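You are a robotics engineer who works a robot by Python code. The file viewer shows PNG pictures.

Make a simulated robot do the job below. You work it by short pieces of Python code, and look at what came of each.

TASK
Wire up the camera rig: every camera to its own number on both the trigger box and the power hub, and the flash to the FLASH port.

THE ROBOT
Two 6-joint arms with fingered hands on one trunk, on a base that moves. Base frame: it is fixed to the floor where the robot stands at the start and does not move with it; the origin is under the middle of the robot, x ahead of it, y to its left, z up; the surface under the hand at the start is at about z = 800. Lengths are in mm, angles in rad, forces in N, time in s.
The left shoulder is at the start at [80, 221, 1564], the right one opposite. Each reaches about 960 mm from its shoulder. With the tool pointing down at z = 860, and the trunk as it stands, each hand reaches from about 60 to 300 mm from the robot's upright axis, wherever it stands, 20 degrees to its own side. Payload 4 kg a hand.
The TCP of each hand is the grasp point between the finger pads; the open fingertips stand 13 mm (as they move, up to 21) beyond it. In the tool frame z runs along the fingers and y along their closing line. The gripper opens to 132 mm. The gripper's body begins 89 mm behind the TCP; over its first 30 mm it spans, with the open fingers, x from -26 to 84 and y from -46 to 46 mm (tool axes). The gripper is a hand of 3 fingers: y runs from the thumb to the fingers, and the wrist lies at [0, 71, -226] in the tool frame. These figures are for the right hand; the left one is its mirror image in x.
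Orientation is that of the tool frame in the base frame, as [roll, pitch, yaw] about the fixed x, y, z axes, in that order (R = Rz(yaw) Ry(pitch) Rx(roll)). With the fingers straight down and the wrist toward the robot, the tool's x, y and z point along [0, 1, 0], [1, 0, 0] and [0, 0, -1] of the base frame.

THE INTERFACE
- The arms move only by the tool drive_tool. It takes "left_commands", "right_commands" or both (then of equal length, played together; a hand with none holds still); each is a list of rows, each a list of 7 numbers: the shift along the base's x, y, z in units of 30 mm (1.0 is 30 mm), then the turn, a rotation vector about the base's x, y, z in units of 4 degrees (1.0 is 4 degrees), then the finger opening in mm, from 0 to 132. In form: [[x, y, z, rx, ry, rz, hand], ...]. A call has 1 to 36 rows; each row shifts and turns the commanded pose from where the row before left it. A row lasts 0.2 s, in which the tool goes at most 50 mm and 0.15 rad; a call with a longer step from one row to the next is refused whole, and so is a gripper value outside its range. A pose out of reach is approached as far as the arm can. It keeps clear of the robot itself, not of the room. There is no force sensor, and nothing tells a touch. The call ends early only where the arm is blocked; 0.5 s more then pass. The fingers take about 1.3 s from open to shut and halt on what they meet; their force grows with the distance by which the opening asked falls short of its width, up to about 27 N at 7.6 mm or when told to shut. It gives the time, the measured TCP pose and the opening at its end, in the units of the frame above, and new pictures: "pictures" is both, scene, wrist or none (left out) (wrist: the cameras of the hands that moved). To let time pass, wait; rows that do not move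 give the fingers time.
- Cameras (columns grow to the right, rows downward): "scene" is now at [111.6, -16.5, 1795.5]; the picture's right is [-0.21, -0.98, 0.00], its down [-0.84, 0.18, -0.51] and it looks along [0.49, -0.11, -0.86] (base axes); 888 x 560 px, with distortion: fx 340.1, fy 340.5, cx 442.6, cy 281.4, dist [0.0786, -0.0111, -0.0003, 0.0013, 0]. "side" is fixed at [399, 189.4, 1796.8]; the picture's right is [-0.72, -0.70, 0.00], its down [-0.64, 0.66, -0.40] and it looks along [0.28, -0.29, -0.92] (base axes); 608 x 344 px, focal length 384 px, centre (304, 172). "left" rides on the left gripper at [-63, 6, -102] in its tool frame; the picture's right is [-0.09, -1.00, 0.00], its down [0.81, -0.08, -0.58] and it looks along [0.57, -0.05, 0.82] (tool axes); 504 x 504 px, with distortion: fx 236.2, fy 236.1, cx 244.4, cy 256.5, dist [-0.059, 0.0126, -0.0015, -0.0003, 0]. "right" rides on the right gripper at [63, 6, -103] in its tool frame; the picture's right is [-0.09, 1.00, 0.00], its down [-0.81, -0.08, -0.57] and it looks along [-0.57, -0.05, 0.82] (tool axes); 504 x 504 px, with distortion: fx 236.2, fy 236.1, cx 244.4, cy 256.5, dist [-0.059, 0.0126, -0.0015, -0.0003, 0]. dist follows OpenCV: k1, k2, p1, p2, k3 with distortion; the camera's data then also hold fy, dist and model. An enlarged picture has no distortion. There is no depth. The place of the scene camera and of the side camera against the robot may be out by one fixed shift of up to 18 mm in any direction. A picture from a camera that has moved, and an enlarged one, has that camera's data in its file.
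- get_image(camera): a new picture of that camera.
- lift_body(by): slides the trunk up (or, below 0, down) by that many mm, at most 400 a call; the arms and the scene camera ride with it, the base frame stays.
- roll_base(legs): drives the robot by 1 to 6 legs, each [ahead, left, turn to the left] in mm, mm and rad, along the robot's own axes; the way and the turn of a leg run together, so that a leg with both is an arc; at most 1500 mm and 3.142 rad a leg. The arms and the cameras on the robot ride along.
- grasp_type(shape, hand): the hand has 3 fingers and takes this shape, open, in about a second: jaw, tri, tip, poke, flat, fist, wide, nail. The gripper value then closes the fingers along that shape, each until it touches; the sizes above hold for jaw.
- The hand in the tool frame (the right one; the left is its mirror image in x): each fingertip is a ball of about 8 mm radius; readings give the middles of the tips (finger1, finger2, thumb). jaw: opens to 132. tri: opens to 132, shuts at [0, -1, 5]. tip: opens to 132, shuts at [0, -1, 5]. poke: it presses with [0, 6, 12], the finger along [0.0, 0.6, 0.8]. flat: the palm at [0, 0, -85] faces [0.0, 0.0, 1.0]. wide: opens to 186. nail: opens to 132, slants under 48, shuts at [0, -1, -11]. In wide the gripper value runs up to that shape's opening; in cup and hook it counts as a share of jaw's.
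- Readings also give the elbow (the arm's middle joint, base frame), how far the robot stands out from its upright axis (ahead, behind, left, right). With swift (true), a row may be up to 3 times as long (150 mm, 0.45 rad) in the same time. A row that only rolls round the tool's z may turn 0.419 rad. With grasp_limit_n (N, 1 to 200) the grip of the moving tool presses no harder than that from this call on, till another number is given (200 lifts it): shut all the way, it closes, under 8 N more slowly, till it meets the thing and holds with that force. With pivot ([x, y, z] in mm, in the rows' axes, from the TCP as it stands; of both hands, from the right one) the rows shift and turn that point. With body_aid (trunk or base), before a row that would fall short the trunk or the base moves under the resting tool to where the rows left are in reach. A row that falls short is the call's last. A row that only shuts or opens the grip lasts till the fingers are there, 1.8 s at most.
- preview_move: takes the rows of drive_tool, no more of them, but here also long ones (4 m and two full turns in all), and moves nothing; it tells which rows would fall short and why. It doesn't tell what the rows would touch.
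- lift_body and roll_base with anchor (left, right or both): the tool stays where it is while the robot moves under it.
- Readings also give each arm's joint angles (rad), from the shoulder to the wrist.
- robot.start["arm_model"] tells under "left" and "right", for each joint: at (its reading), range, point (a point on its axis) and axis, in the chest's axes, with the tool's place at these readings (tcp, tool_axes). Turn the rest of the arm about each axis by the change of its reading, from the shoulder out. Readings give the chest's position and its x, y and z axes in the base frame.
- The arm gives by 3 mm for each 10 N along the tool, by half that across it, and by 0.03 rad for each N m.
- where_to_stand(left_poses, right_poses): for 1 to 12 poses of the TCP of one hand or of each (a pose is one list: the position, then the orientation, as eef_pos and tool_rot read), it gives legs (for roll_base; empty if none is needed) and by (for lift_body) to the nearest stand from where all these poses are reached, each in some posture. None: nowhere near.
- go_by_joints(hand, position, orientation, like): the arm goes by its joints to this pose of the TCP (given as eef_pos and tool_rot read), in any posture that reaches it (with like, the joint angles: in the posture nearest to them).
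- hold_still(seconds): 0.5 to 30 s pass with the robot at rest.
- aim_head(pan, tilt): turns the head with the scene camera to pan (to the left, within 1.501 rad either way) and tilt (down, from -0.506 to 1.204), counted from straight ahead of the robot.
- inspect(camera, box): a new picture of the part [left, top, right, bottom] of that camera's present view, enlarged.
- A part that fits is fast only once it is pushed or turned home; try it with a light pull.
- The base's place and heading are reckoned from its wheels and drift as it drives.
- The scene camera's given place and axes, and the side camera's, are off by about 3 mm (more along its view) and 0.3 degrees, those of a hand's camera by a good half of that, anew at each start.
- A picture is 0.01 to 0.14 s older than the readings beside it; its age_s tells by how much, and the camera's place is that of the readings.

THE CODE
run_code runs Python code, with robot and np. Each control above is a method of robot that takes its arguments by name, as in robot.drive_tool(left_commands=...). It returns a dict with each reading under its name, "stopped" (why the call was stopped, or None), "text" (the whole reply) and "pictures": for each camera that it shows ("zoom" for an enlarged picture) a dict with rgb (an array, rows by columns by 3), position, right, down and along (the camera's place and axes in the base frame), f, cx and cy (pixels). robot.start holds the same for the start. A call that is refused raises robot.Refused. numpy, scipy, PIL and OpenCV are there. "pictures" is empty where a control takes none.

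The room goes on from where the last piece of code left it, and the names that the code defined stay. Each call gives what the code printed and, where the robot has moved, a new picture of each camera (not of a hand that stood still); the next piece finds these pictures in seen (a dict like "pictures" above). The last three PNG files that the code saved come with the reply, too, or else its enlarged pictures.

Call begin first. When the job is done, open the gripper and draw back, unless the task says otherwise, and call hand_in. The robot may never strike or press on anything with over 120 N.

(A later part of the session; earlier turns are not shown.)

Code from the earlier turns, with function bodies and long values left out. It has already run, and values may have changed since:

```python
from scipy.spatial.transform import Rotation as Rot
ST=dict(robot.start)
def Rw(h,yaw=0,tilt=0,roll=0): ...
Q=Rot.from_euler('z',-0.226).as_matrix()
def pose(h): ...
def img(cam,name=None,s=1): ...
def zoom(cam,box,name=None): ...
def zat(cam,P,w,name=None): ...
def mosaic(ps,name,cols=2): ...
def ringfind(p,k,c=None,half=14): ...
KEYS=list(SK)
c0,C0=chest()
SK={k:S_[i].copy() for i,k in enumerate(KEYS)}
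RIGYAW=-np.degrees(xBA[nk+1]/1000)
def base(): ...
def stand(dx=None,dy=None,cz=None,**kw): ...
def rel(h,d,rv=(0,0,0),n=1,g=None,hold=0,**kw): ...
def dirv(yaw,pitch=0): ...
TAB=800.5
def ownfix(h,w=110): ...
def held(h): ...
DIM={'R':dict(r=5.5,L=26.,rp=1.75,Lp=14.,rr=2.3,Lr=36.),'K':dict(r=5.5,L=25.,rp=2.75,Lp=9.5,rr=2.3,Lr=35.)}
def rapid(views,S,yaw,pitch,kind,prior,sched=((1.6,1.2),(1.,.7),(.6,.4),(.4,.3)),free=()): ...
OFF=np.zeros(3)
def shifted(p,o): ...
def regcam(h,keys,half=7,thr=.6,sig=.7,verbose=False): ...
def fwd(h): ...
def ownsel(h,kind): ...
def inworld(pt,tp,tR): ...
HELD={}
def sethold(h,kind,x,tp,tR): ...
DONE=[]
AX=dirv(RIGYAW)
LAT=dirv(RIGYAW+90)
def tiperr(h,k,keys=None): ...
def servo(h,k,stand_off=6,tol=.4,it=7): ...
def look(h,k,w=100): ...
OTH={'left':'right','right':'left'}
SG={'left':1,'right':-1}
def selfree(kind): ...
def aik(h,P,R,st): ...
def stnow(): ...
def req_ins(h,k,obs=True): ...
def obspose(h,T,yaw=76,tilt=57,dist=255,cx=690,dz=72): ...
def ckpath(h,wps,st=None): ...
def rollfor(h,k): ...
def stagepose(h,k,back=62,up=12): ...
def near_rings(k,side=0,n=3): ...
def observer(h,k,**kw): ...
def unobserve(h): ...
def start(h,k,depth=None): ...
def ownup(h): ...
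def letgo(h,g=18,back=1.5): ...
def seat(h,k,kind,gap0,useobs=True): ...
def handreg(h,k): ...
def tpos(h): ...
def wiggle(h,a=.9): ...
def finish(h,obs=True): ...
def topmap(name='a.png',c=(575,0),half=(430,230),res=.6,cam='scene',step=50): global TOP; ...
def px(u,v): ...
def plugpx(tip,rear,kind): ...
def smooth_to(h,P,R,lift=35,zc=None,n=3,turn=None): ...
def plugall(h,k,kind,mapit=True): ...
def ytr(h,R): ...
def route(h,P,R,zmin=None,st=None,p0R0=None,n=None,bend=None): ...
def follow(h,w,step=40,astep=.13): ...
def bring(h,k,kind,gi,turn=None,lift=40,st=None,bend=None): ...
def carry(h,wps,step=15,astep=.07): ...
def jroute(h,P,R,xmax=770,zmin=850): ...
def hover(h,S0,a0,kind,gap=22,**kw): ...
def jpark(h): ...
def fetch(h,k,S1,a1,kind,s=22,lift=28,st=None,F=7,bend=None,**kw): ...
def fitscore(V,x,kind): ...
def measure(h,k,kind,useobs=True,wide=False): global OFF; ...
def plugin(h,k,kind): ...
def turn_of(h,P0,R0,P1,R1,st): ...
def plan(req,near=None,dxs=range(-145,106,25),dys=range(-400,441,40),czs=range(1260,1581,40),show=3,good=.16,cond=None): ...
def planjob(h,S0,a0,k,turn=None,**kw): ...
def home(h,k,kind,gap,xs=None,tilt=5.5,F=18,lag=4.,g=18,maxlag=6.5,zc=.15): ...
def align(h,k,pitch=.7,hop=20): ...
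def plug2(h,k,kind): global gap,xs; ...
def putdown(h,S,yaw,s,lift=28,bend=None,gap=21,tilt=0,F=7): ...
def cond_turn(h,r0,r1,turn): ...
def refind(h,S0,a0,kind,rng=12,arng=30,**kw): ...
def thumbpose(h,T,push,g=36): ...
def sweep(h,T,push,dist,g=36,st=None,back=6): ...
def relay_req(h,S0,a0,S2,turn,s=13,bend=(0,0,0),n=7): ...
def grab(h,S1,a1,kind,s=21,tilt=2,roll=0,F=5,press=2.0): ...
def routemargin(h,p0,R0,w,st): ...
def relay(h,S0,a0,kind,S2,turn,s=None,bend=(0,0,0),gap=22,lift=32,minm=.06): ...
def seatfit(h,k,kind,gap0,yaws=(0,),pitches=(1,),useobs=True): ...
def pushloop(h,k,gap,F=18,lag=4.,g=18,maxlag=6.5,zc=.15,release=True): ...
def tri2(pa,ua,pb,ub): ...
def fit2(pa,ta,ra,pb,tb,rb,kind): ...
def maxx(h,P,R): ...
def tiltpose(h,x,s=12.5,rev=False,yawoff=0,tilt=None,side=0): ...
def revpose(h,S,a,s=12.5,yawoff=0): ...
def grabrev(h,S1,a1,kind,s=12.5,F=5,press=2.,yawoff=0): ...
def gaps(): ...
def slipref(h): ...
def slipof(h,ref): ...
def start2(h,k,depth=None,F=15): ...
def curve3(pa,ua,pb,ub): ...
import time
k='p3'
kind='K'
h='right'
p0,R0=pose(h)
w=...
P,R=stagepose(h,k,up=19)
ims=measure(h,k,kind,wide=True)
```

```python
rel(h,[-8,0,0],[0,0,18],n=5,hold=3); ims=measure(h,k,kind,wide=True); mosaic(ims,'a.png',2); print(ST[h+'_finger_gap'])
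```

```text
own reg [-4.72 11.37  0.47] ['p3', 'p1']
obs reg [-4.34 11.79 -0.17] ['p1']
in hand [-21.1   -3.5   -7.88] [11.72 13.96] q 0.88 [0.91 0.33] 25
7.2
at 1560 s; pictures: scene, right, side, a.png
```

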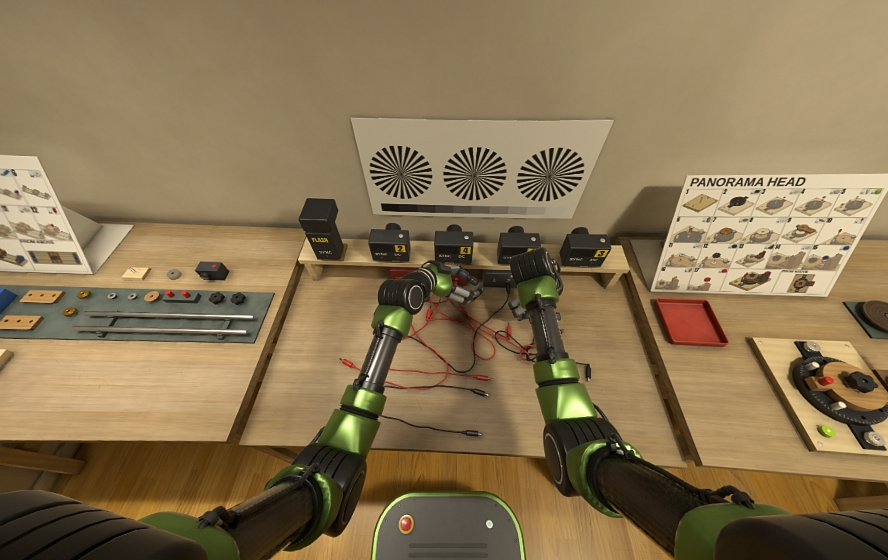

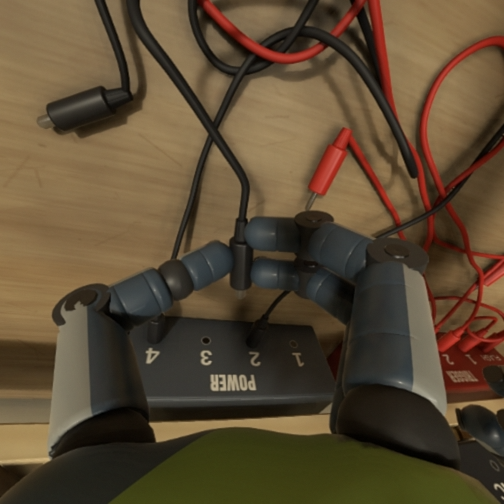

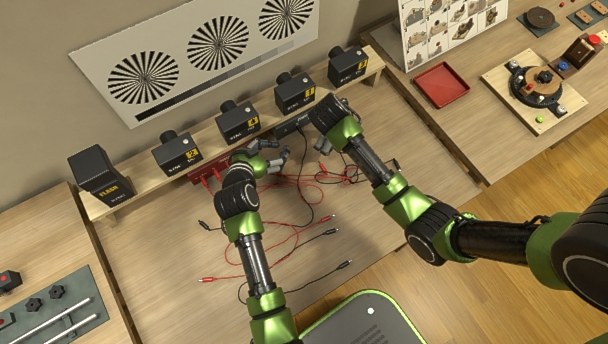

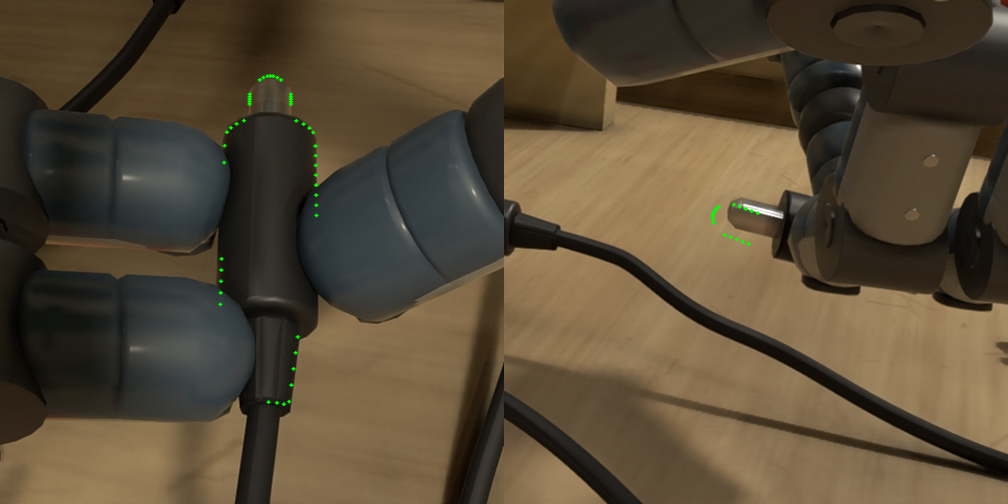

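```python
def measure2(h,k,kind,offs=(0,-1.2,1.2,-2.4,2.4),dzs=(0,2,4),dps=(0,5,-5),oo=None,reg=True,xc=24):
    global OFF
    o=OTH[h]
    if reg:
        o1,k1=regcam(h,near_rings(k),half=11,sig=3)
        if k1: OFF=np.array([o1[0],o1[1],0.])*.8+OFF*.2
        o1,k1=regcam(h,near_rings(k)); o2,k2=regcam(o,near_rings(k,SG[o]),thr=.5); print('reg',o1,k1,o2,k2)
    else: o1=OFF; o2=OFF
    if oo is not None: o2=oo
    pt=ownfix(h,120); p=zoom(h,[200,200,300,300]); tp,tR=p['tp']+o1,p['tR']; Lp=DIM[kind]['Lp']; po=zat(o,tp+tR@(fwd(h)*xc+[0,0,-6])-OFF,84); pw=inworld(pt,tp,tR)
    osel=[('tip',),('pin',max(1.2,Lp-9),Lp-3)]; res=[]
    d0=tR@(fwd(h)+[0,-.035,0]); y0,p0=np.degrees([np.arctan2(d0[1],d0[0]),np.arcsin(d0[2])])
    x1,q,_=max([rapid([(pw,ownsel(h,kind))],tp+tR@(fwd(h)*10+[0,-.3,-6.6])+12.3*dirv(y0+dy,p0),y0+dy,p0,kind,[2.5,2,.3,4,.5],sched=((2.,1.5),(1.,.7),(.5,.35))) for dy in(-5,0,5)],key=lambda r:fitscore([(pw,ownsel(h,kind))],r[0],kind)[0])
    r=pw['position']-x1[:3]; r/=r[2]
    for ox in offs:
        V=[(pw,ownsel(h,kind)),(shifted(po,o2+ox*dirv(y0)),osel)]
        for dz in dzs:
            for dp in dps:
                x,q,ims=rapid(V,x1[:3]+dz*r,x1[3],x1[4]+dp,kind,[2.5,2,2,4,4],sched=((1.4,1.),(1.,.7),(.5,.35))); sc=fitscore(V,x,kind); res.append((sc.sum()+q-.03*abs(ox),q,sc,x,ims,ox))
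    res.sort(key=lambda r:-r[0])
    for _,q,sc,x,ims,ox in res[:5]: print('in hand',tR.T@(x[:3]-tp),'tip',tR.T@(x[:3]+Lp*dirv(x[3],x[4])-tp),x[3:],'q %.2f'%q,sc,ox)
    _,q,sc,x,ims,ox=res[0]; sethold(h,kind,x,tp,tR); return ims
t0=time.time(); ims=measure2(h,k,kind); mosaic(ims,'a.png',2); print(time.time()-t0)
```

```text
reg [-4.73 11.36  0.48] ['p3', 'p1'] [-4.33 11.75 -0.18] ['p1']
in hand [-19.71  -3.32  -9.68] tip [-29.08  -4.32 -10.9 ] [12.12  9.81] q 0.97 [0.91 1.  ] 1.2
in hand [-19.69  -3.32  -9.49] tip [-29.    -4.32 -11.12] [11.79 12.25] q 0.92 [0.9 1. ] 1.2
in hand [-19.66  -3.31  -9.51] tip [-28.96  -4.31 -11.14] [11.76 12.31] q 0.92 [0.9 1. ] 1.2
in hand [-19.8   -3.33  -9.33] tip [-29.09  -4.32 -11.02] [11.74 12.65] q 0.91 [0.9 1. ] 1.2
in hand [-18.63  -3.17 -10.03] tip [-28.06  -4.18 -10.71] [12.54  6.54] q 0.88 [0.78 1.  ] 0
18.66675353050232
at 1560 s; pictures: a.png
```

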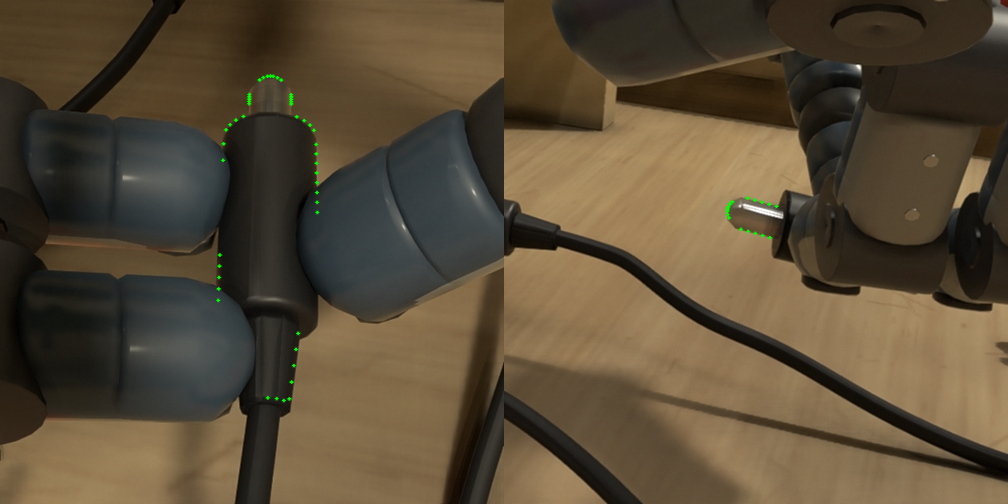

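```python
def align2(h,k,tilt=4,hop=20,yaw=0,tol=.5,so=6):
    e,a,ks,tp,tR=tiperr(h,k); H=HELD[h]; kind=H['kind']; y0,t0,r0=ytr(h,tR)
    R1=Rw(h,y0+RIGYAW+yaw-a[0],tilt,r0); d1=R1@H['d']; R1=Rw(h,y0+RIGYAW+yaw-a[0]+(RIGYAW+yaw-np.degrees(np.arctan2(d1[1],d1[0]))),tilt,r0)
    rv=np.degrees(Rot.from_matrix(R1@tR.T).as_rotvec()); print('align',e,a,rv,'hand',np.round(ytr(h,R1),1))
    tl=H['S']+DIM[kind]['Lp']*H['d']; dT=R1@tl-tR@tl
    if hop-e[2]>3: rel(h,[0,0,hop-e[2]],n=2); e[2]=hop
    rel(h,(-so-3-e[0])*AX-e[1]*LAT-dT*[1,1,0],rv,n=6); rel(h,[0,0,-e[2]-dT[2]],n=3,hold=3)
    return servo(h,k,stand_off=so,tol=tol,it=9)
ok=align2(h,k,tilt=4,hop=24); print(ok,ST[h+'_finger_gap'])
rel('left',[0,0,-15],n=2,hold=2)
mosaic(look(h,k)+[ownfix(h,120)],'a.png',3)
```

```text
align [-78.83   6.4   24.64] [12.12  9.81] [  0.17  -0.71 -12.91] hand [6.7 4.  6.9]
servo [-9.04  1.34  0.29] [-0.51 10.4 ] ['p3']
servo [-6.51  0.04  0.62] [-0.64 10.38] ['p3']
servo [-6.28  0.07  0.67] [-0.71 10.38] ['p3']
servo [-6.31 -0.06  0.55] [-0.69 10.45] ['p3']
servo [-6.11  0.02  0.27] [-0.75 10.45] ['p3']
True 7.1
at 1569 s; pictures: scene, right, left, side, a.png
```

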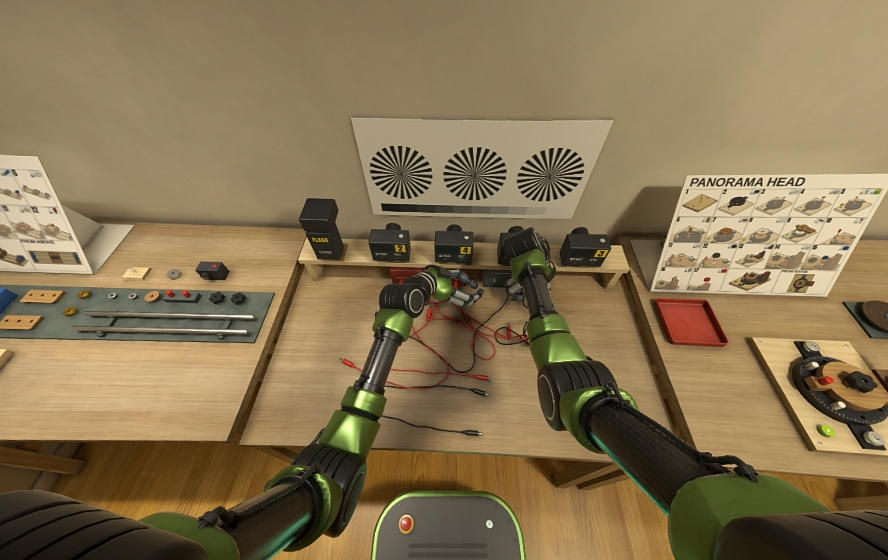

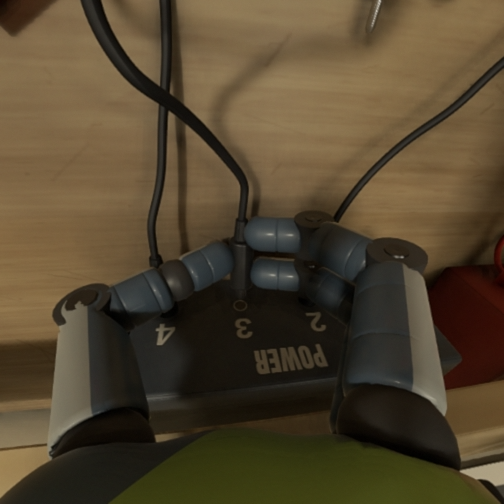

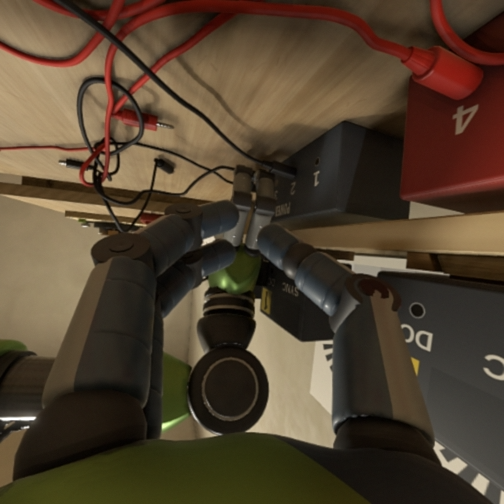

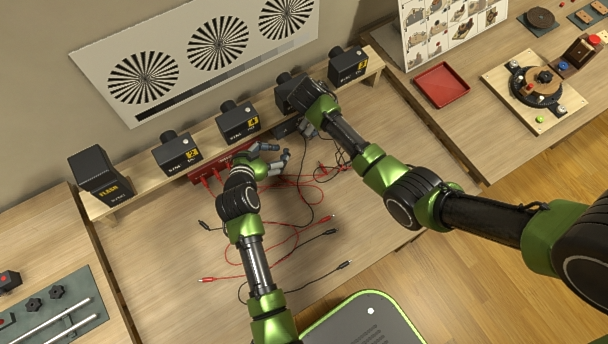

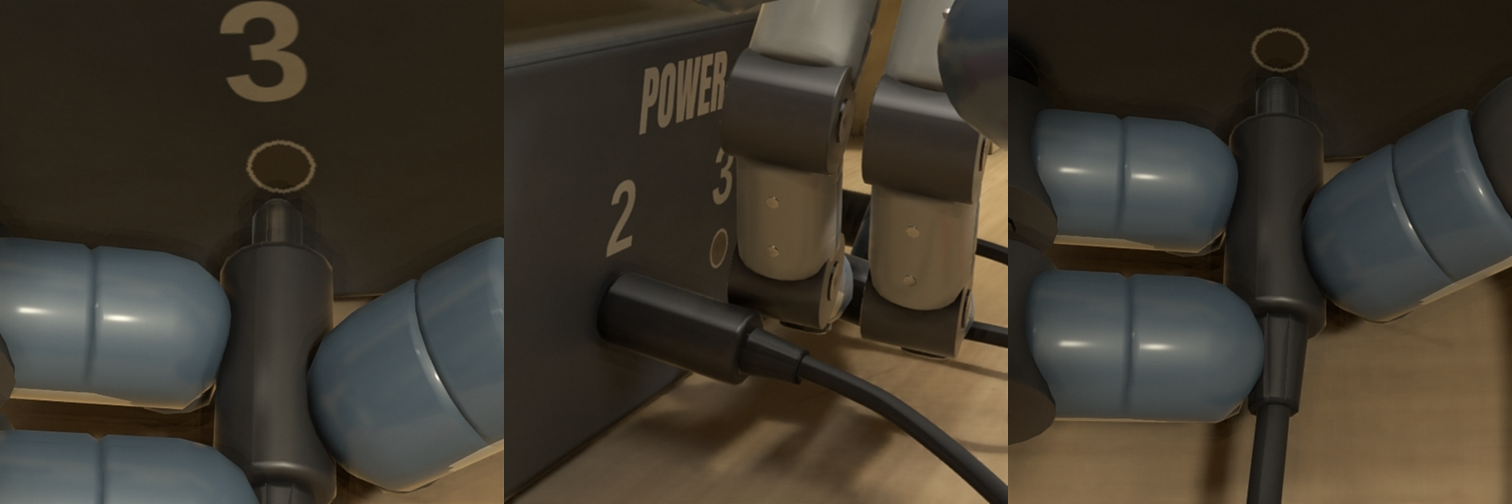

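```python
e=tiperr(h,k)[0]; ref=slipref(h); x0=tpos(h); print(e)
rel(h,(1.5-e[0])*AX-.7*(e[1]*LAT+[0,0,e[2]-.3]),n=5,hold=2); sl,q,p1=slipof(h,ref); print(tpos(h)-x0,sl,q,ST[h+'_finger_gap'])
rel(h,1.7*AX+[0,0,.3],n=2,hold=2); sl,q,p2=slipof(h,ref); print(tpos(h)-x0,sl,q,ST[h+'_finger_gap'])
mosaic([ref[0],p1,p2],'a.png',3)
```

```text
[-6.18  0.    0.08]
[ 6.88  1.09 -0.01] 0.0 0.9940313100814819 7.1
[ 7.76 -0.67  0.69] 0.14088117196275396 0.9902480840682983 7.1
at 1575 s; pictures: scene, right, side, a.png
```

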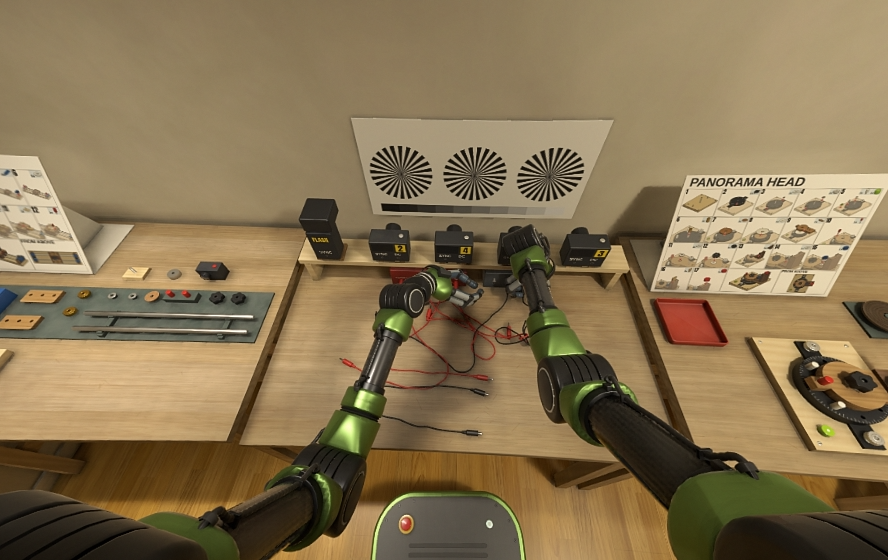

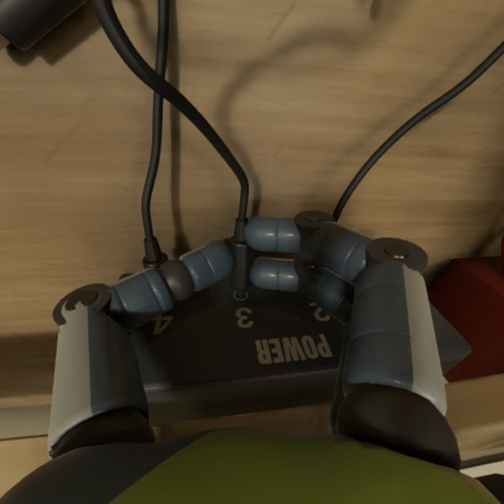

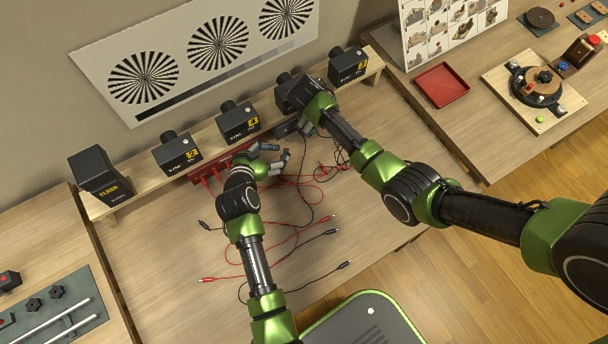

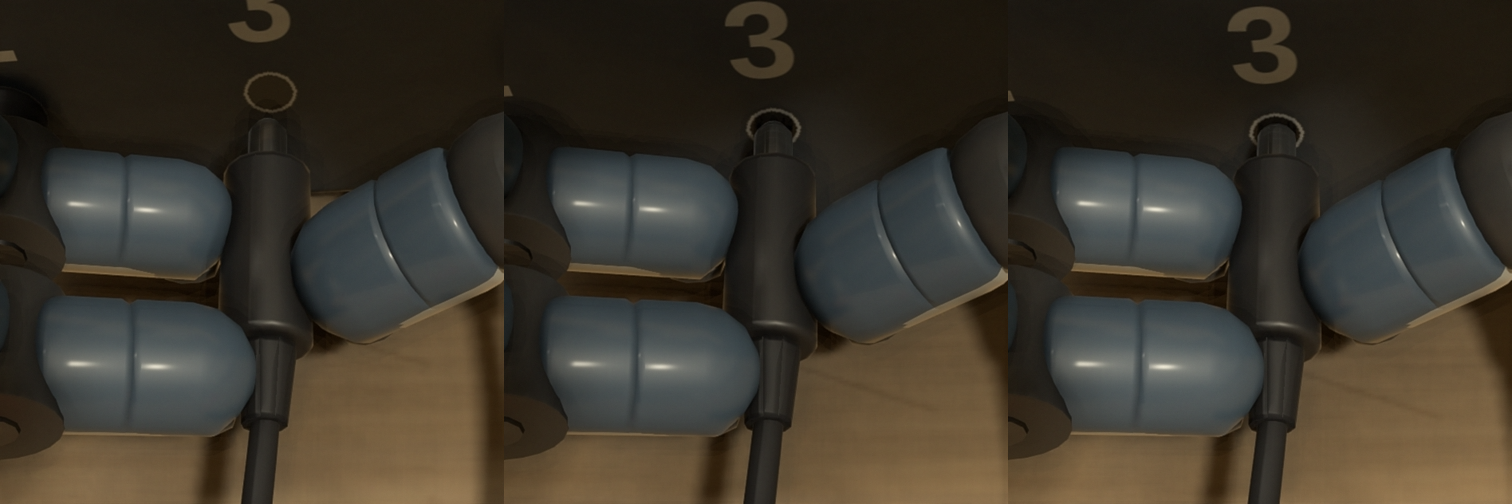

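```python
ims=[]
for i in range(3):
    rel(h,1.4*AX+[0,0,.8],n=2,hold=2); sl,q,p1=slipof(h,ref); d=tpos(h)-x0; print(d,'depth',round(e[0]+d@AX-sl,1),sl,q,ST[h+'_finger_gap']); ims.append(p1)
    if sl>1.5 or not held(h): break
mosaic(ims,'a.png',3)
```

```text
[ 8.47 -0.54 -0.25] depth 2.0 0.2817623439255079 0.9819980263710022 7.1
[ 9.44 -0.02  1.04] depth 2.8 0.4226435158882619 0.9958470463752747 7.1
[10.99  0.3   0.57] depth 4.5 0.2817623439255079 0.9812400937080383 7.4
at 1582 s; pictures: scene, side, a.png
```

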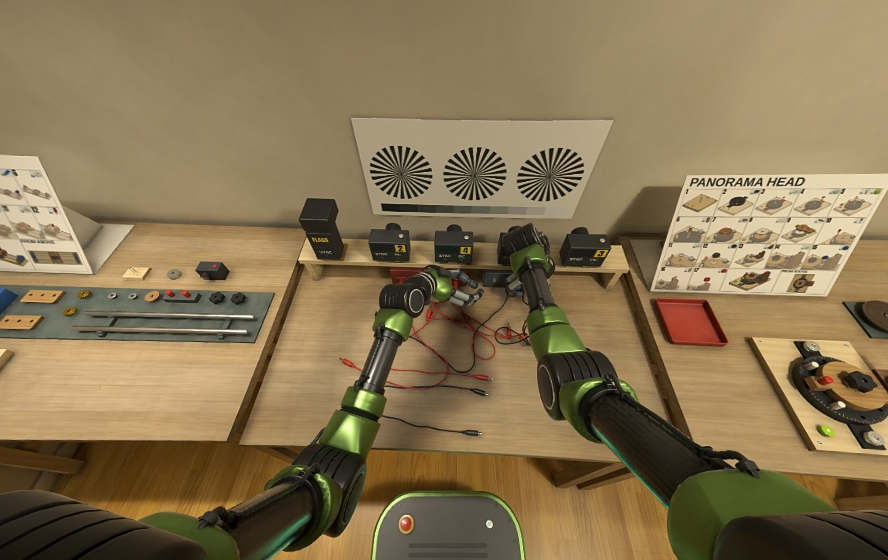

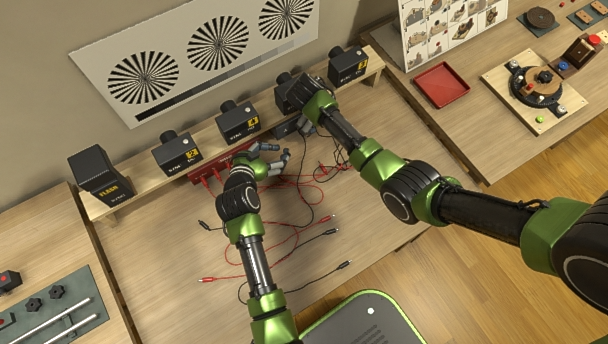

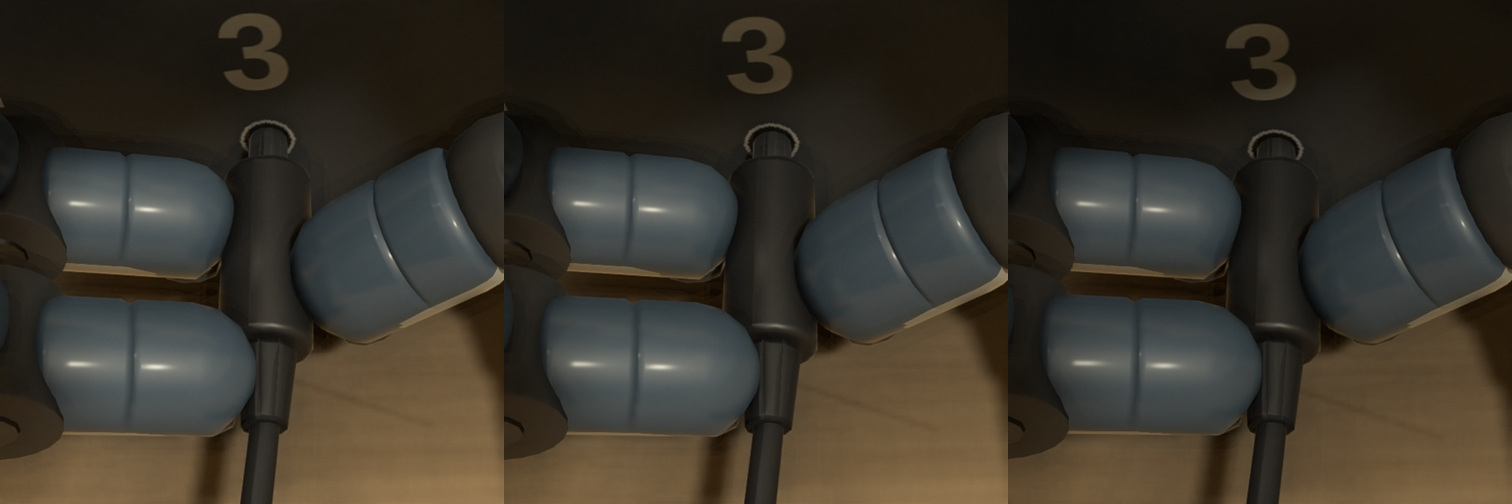

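```python
ims=[]
for i in range(2):
    rel(h,.9*AX+[0,0,1.1],n=2,hold=2); sl,q,p1=slipof(h,ref); d=tpos(h)-x0; print(d,'depth',round(e[0]+d@AX-sl,1),sl,q,ST[h+'_finger_gap']); ims.append(p1)
    if sl>1.5 or not held(h): break
mosaic(ims+[zat('left',SK[k]-OFF-10*AX,84)],'a.png',3)
```

```text
[11.58  0.62  1.17] depth 4.8 0.5635246878510158 0.9922142028808594 7.4
[11.91  0.63  1.57] depth 5.1 0.5635246878510158 0.9901971817016602 7.3
at 1587 s; pictures: scene, side, a.png
```

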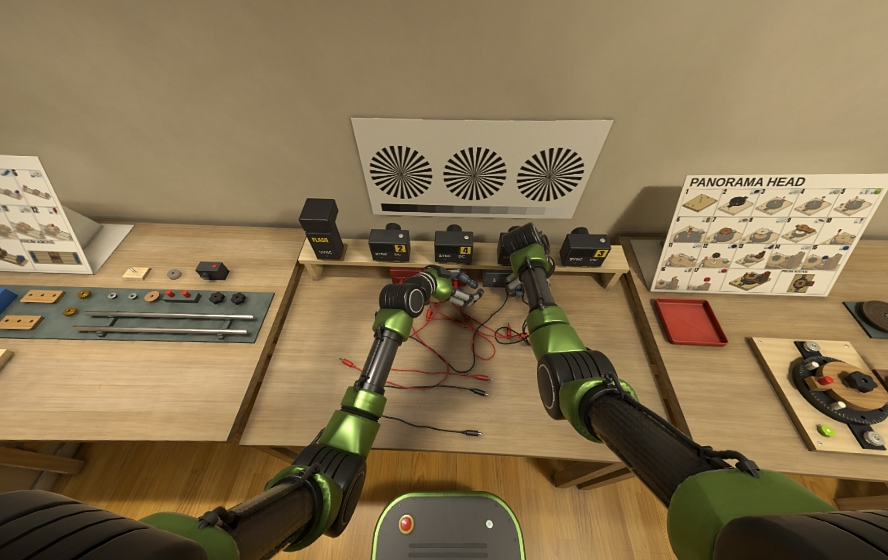

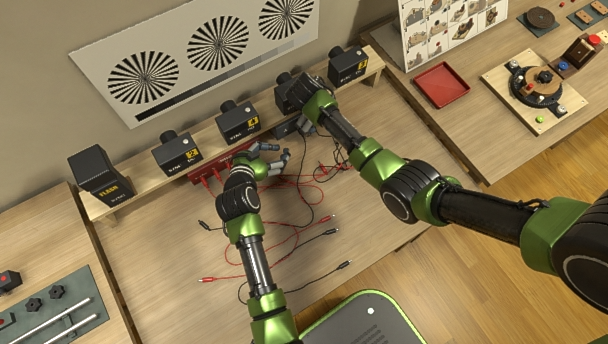

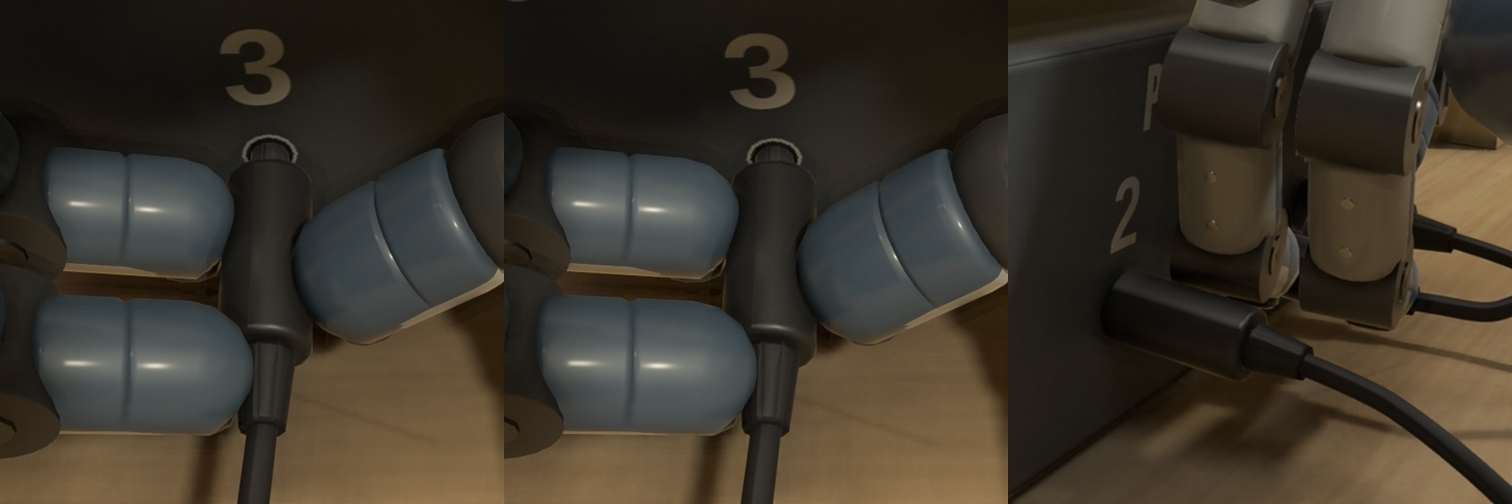

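```python
rel(h,-1.2*AX+[0,0,-2.2],n=2,hold=1); letgo(h); gap,xs,im2=seatfit(h,k,kind,4.5,pitches=(2,7)); mosaic(im2,'a.png',2)
```

```text
seat p3 gap 5.3 lat -0.3 z -1.2 angles [-1.32  4.24] tip [ 4.21 -0.45 -0.49] q 0.83 sc 1.68 [] ['p1']
at 1593 s; pictures: scene, right, side, a.png
```

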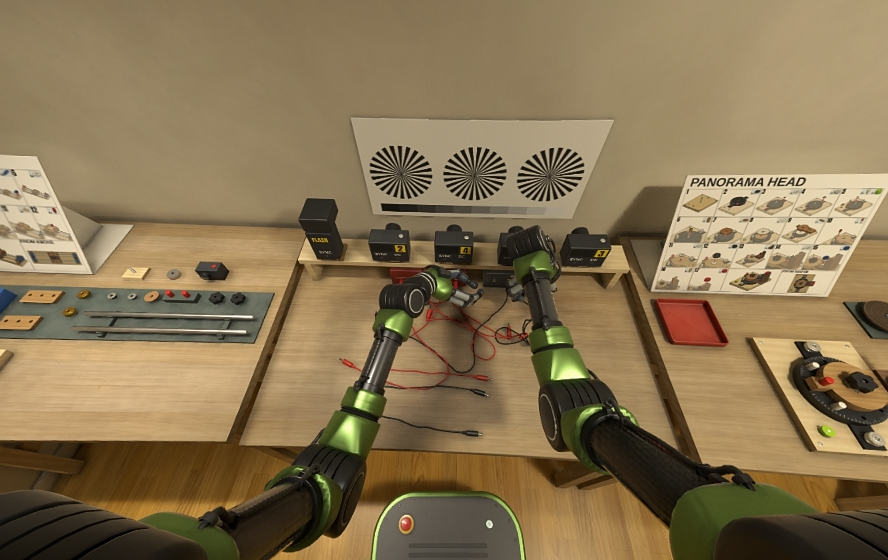

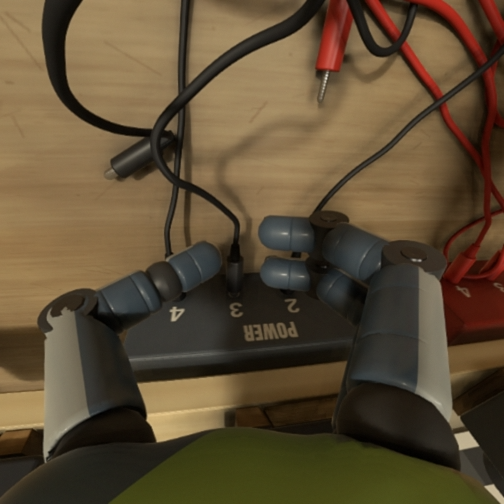

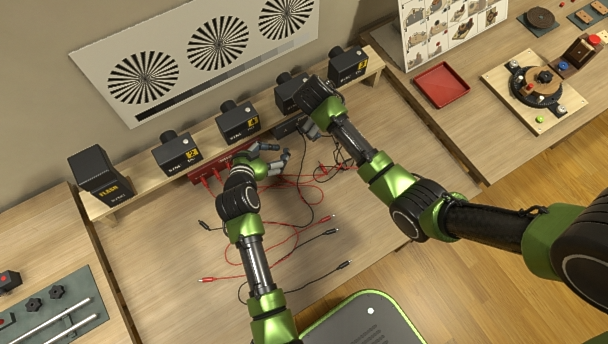

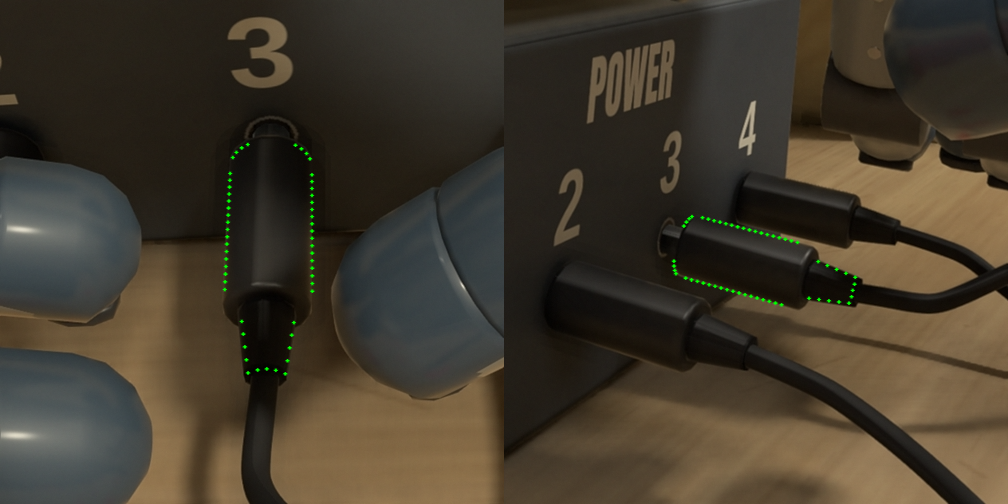

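```python
im3=home(h,k,kind,gap,xs); gap,xs,im4=seat(h,k,kind,0); mosaic(im3+im4,'a.png',2)
```

```text
regrip error [ 0.18 -0.62 -0.4 ] [-0.2   0.21 -0.21] droop [ 0.    0.26 -2.11]
push 6.0:[3.9, -0.7, 1.1] 8.5:[6.7, -0.6, 1.2] gap was 4.6 6.3
seat p3 gap 1.1 lat -0.6 z -0.4 angles [-1.97 -0.45] q 0.75 [] ['p1']
at 1617 s; pictures: scene, right, side, a.png
```

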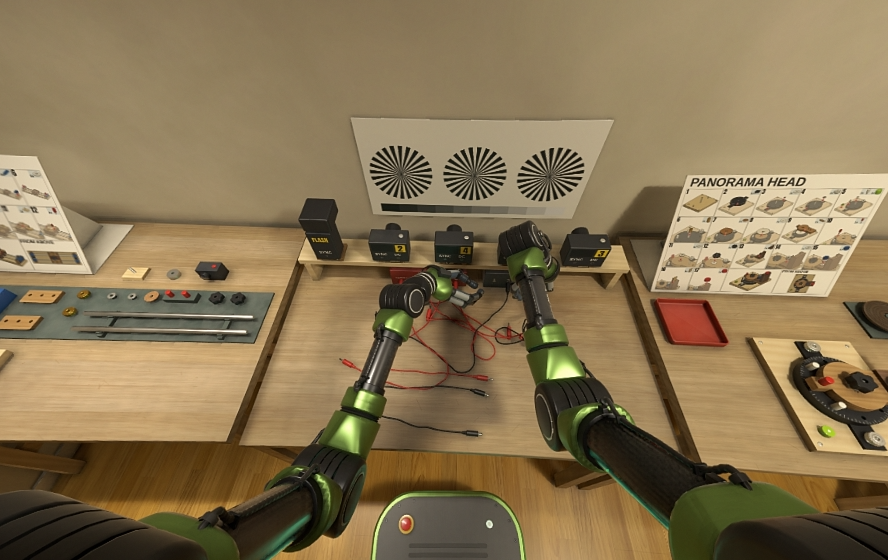

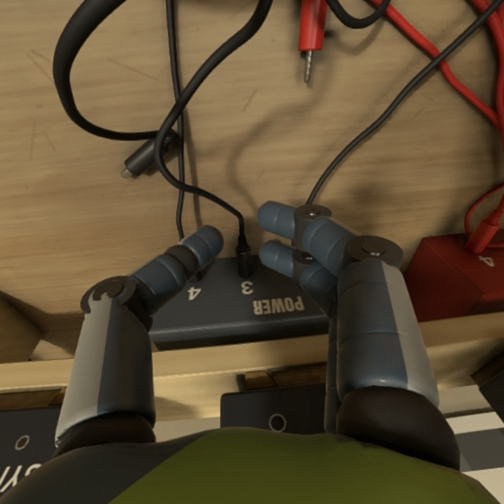

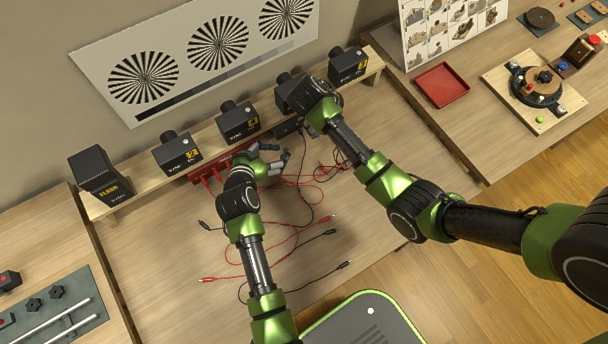

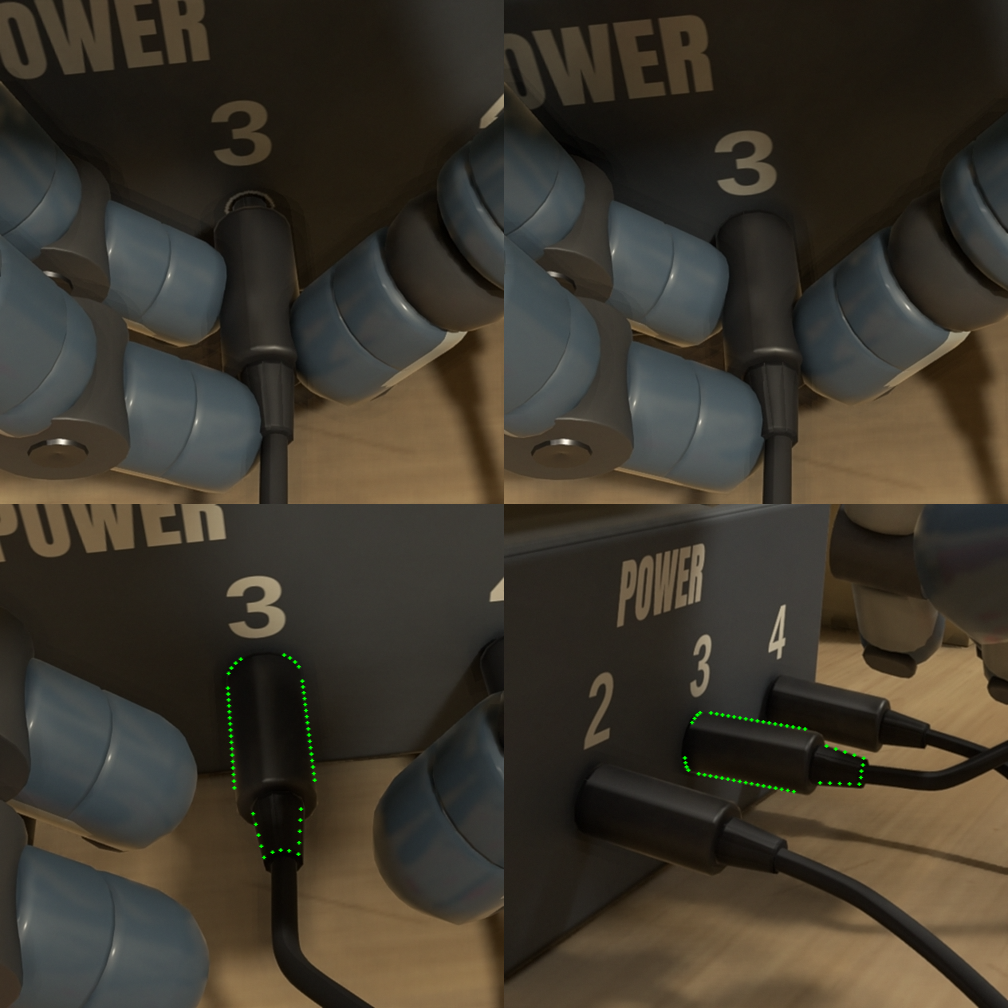

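```python
def relseat(o,ks,w=70):
    out=[]
    for q in ks:
        kd='K' if q[0]=='p' or q[-1]=='d' else 'R'
        p=shifted(zat(o,SK[q]-OFF-16*AX,w),OFF); x,qq,im=rapid([(p,selfree(kd))],SK[q],RIGYAW,0,kd,[4,.05,2,.3,3],sched=((2.4,1.8),(1.6,1.2),(1.,.7),(.5,.35))); print(q,x[:3]-SK[q],x[3:],round(qq,2)); out+=im
    return out
ims=relseat('left',['p2','p3','p4']); mosaic(ims+[zat('left',SK[q]-OFF,40) for q in ['p2','p3','p4']],'a.png',3)
```

```text
p2 [-1.86 -0.    0.18] [-1.38  5.46] 0.84
p3 [-1.99 -0.01  0.22] [-3.   -0.54] 0.85
p4 [-3.   -0.01 -0.03] [-0.87  3.24] 0.89
at 1617 s; pictures: a.png
```

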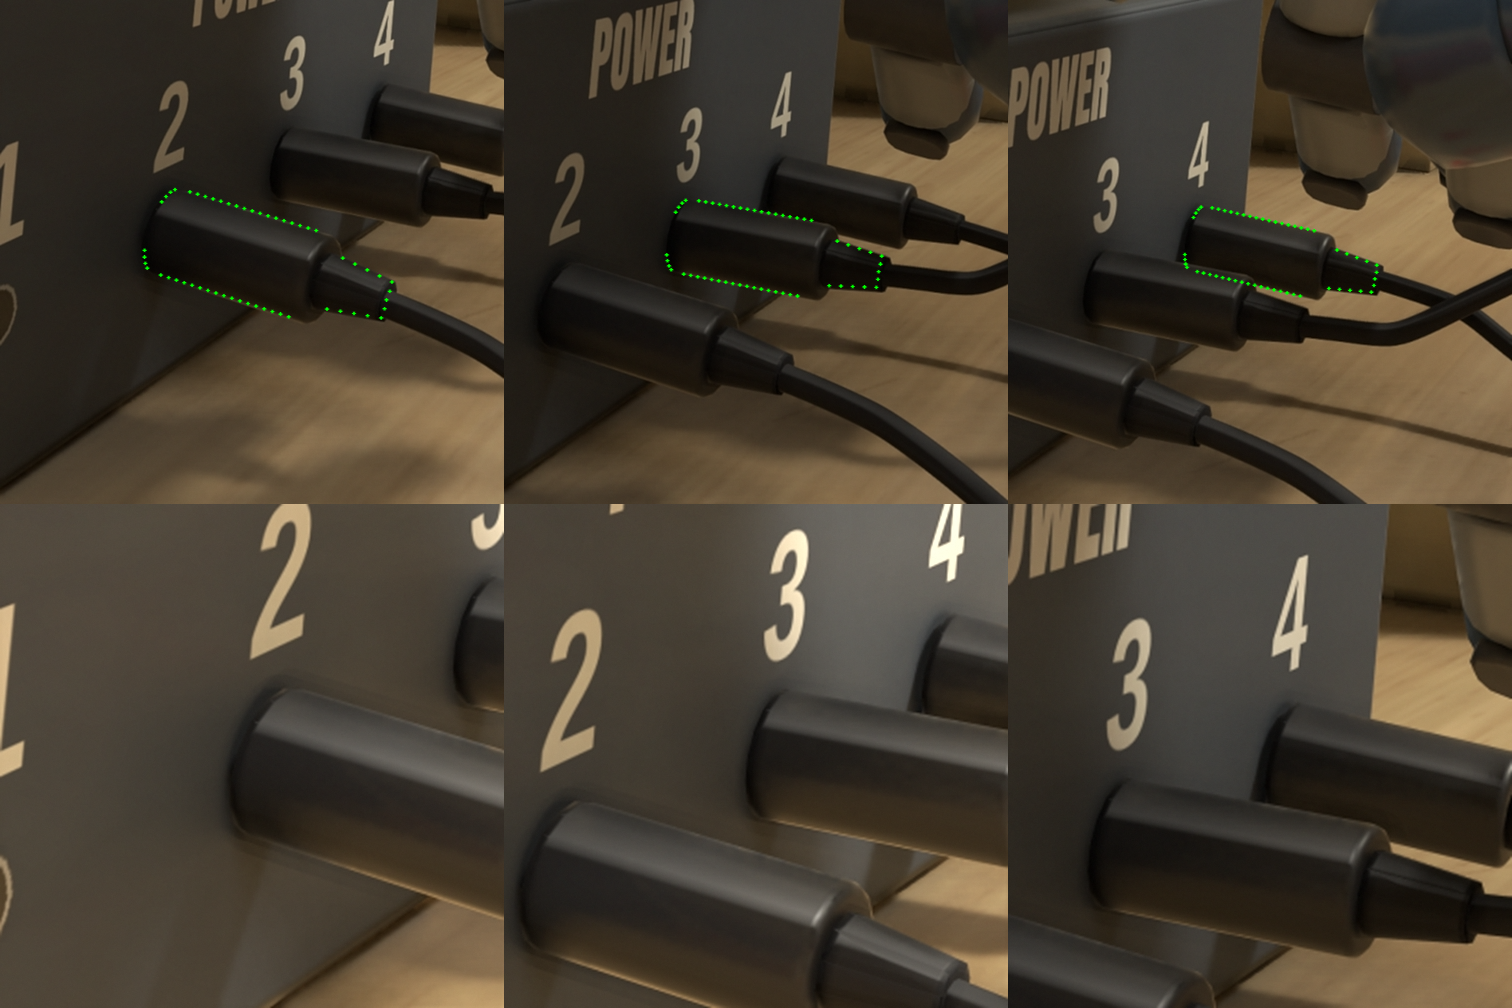

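```python
DONE.append('p3'); finish(h)
print(Q,C0,base())
for q in KEYS:
    if q in DONE: continue
    p=shifted(zat('scene',SK[q]-OFF,150),OFF); P,s,im=ringfind(p,q,half=9); print(q,P-SK[q],round(s,2))
topmap('c.png',c=(620,-150),half=(230,210),res=.28)
```

```text
[[ 0.97  0.22  0.  ]
 [-0.22  0.97 -0.  ]
 [-0.    0.    1.  ]] [[ 1.  0.  0.]
 [-0.  1. -0.]
 [-0.  0.  1.]] [98.63 29.35  0.02]
Fs [ 0.   5.3 -1.6] 0.25
c2s [ 0.  -2.8  5.3] 0.89
c2d [ 0.  -2.4  4.4] 0.56
c4s [ 0.   -1.56  3.32] 0.85
c4d [ 0.   -1.5   2.74] 0.86
c1s [ 0.   -1.7   1.03] 0.84
c1d [ 0.   -1.92  0.62] 0.86
c3s [ 0.   -3.2  -1.07] 0.83
c3d [ 0.   -3.82 -1.64] 0.81
p1 [ 0.   -1.83  1.57] 0.87
at 1625 s; pictures: scene, right, left, side, c.png
```

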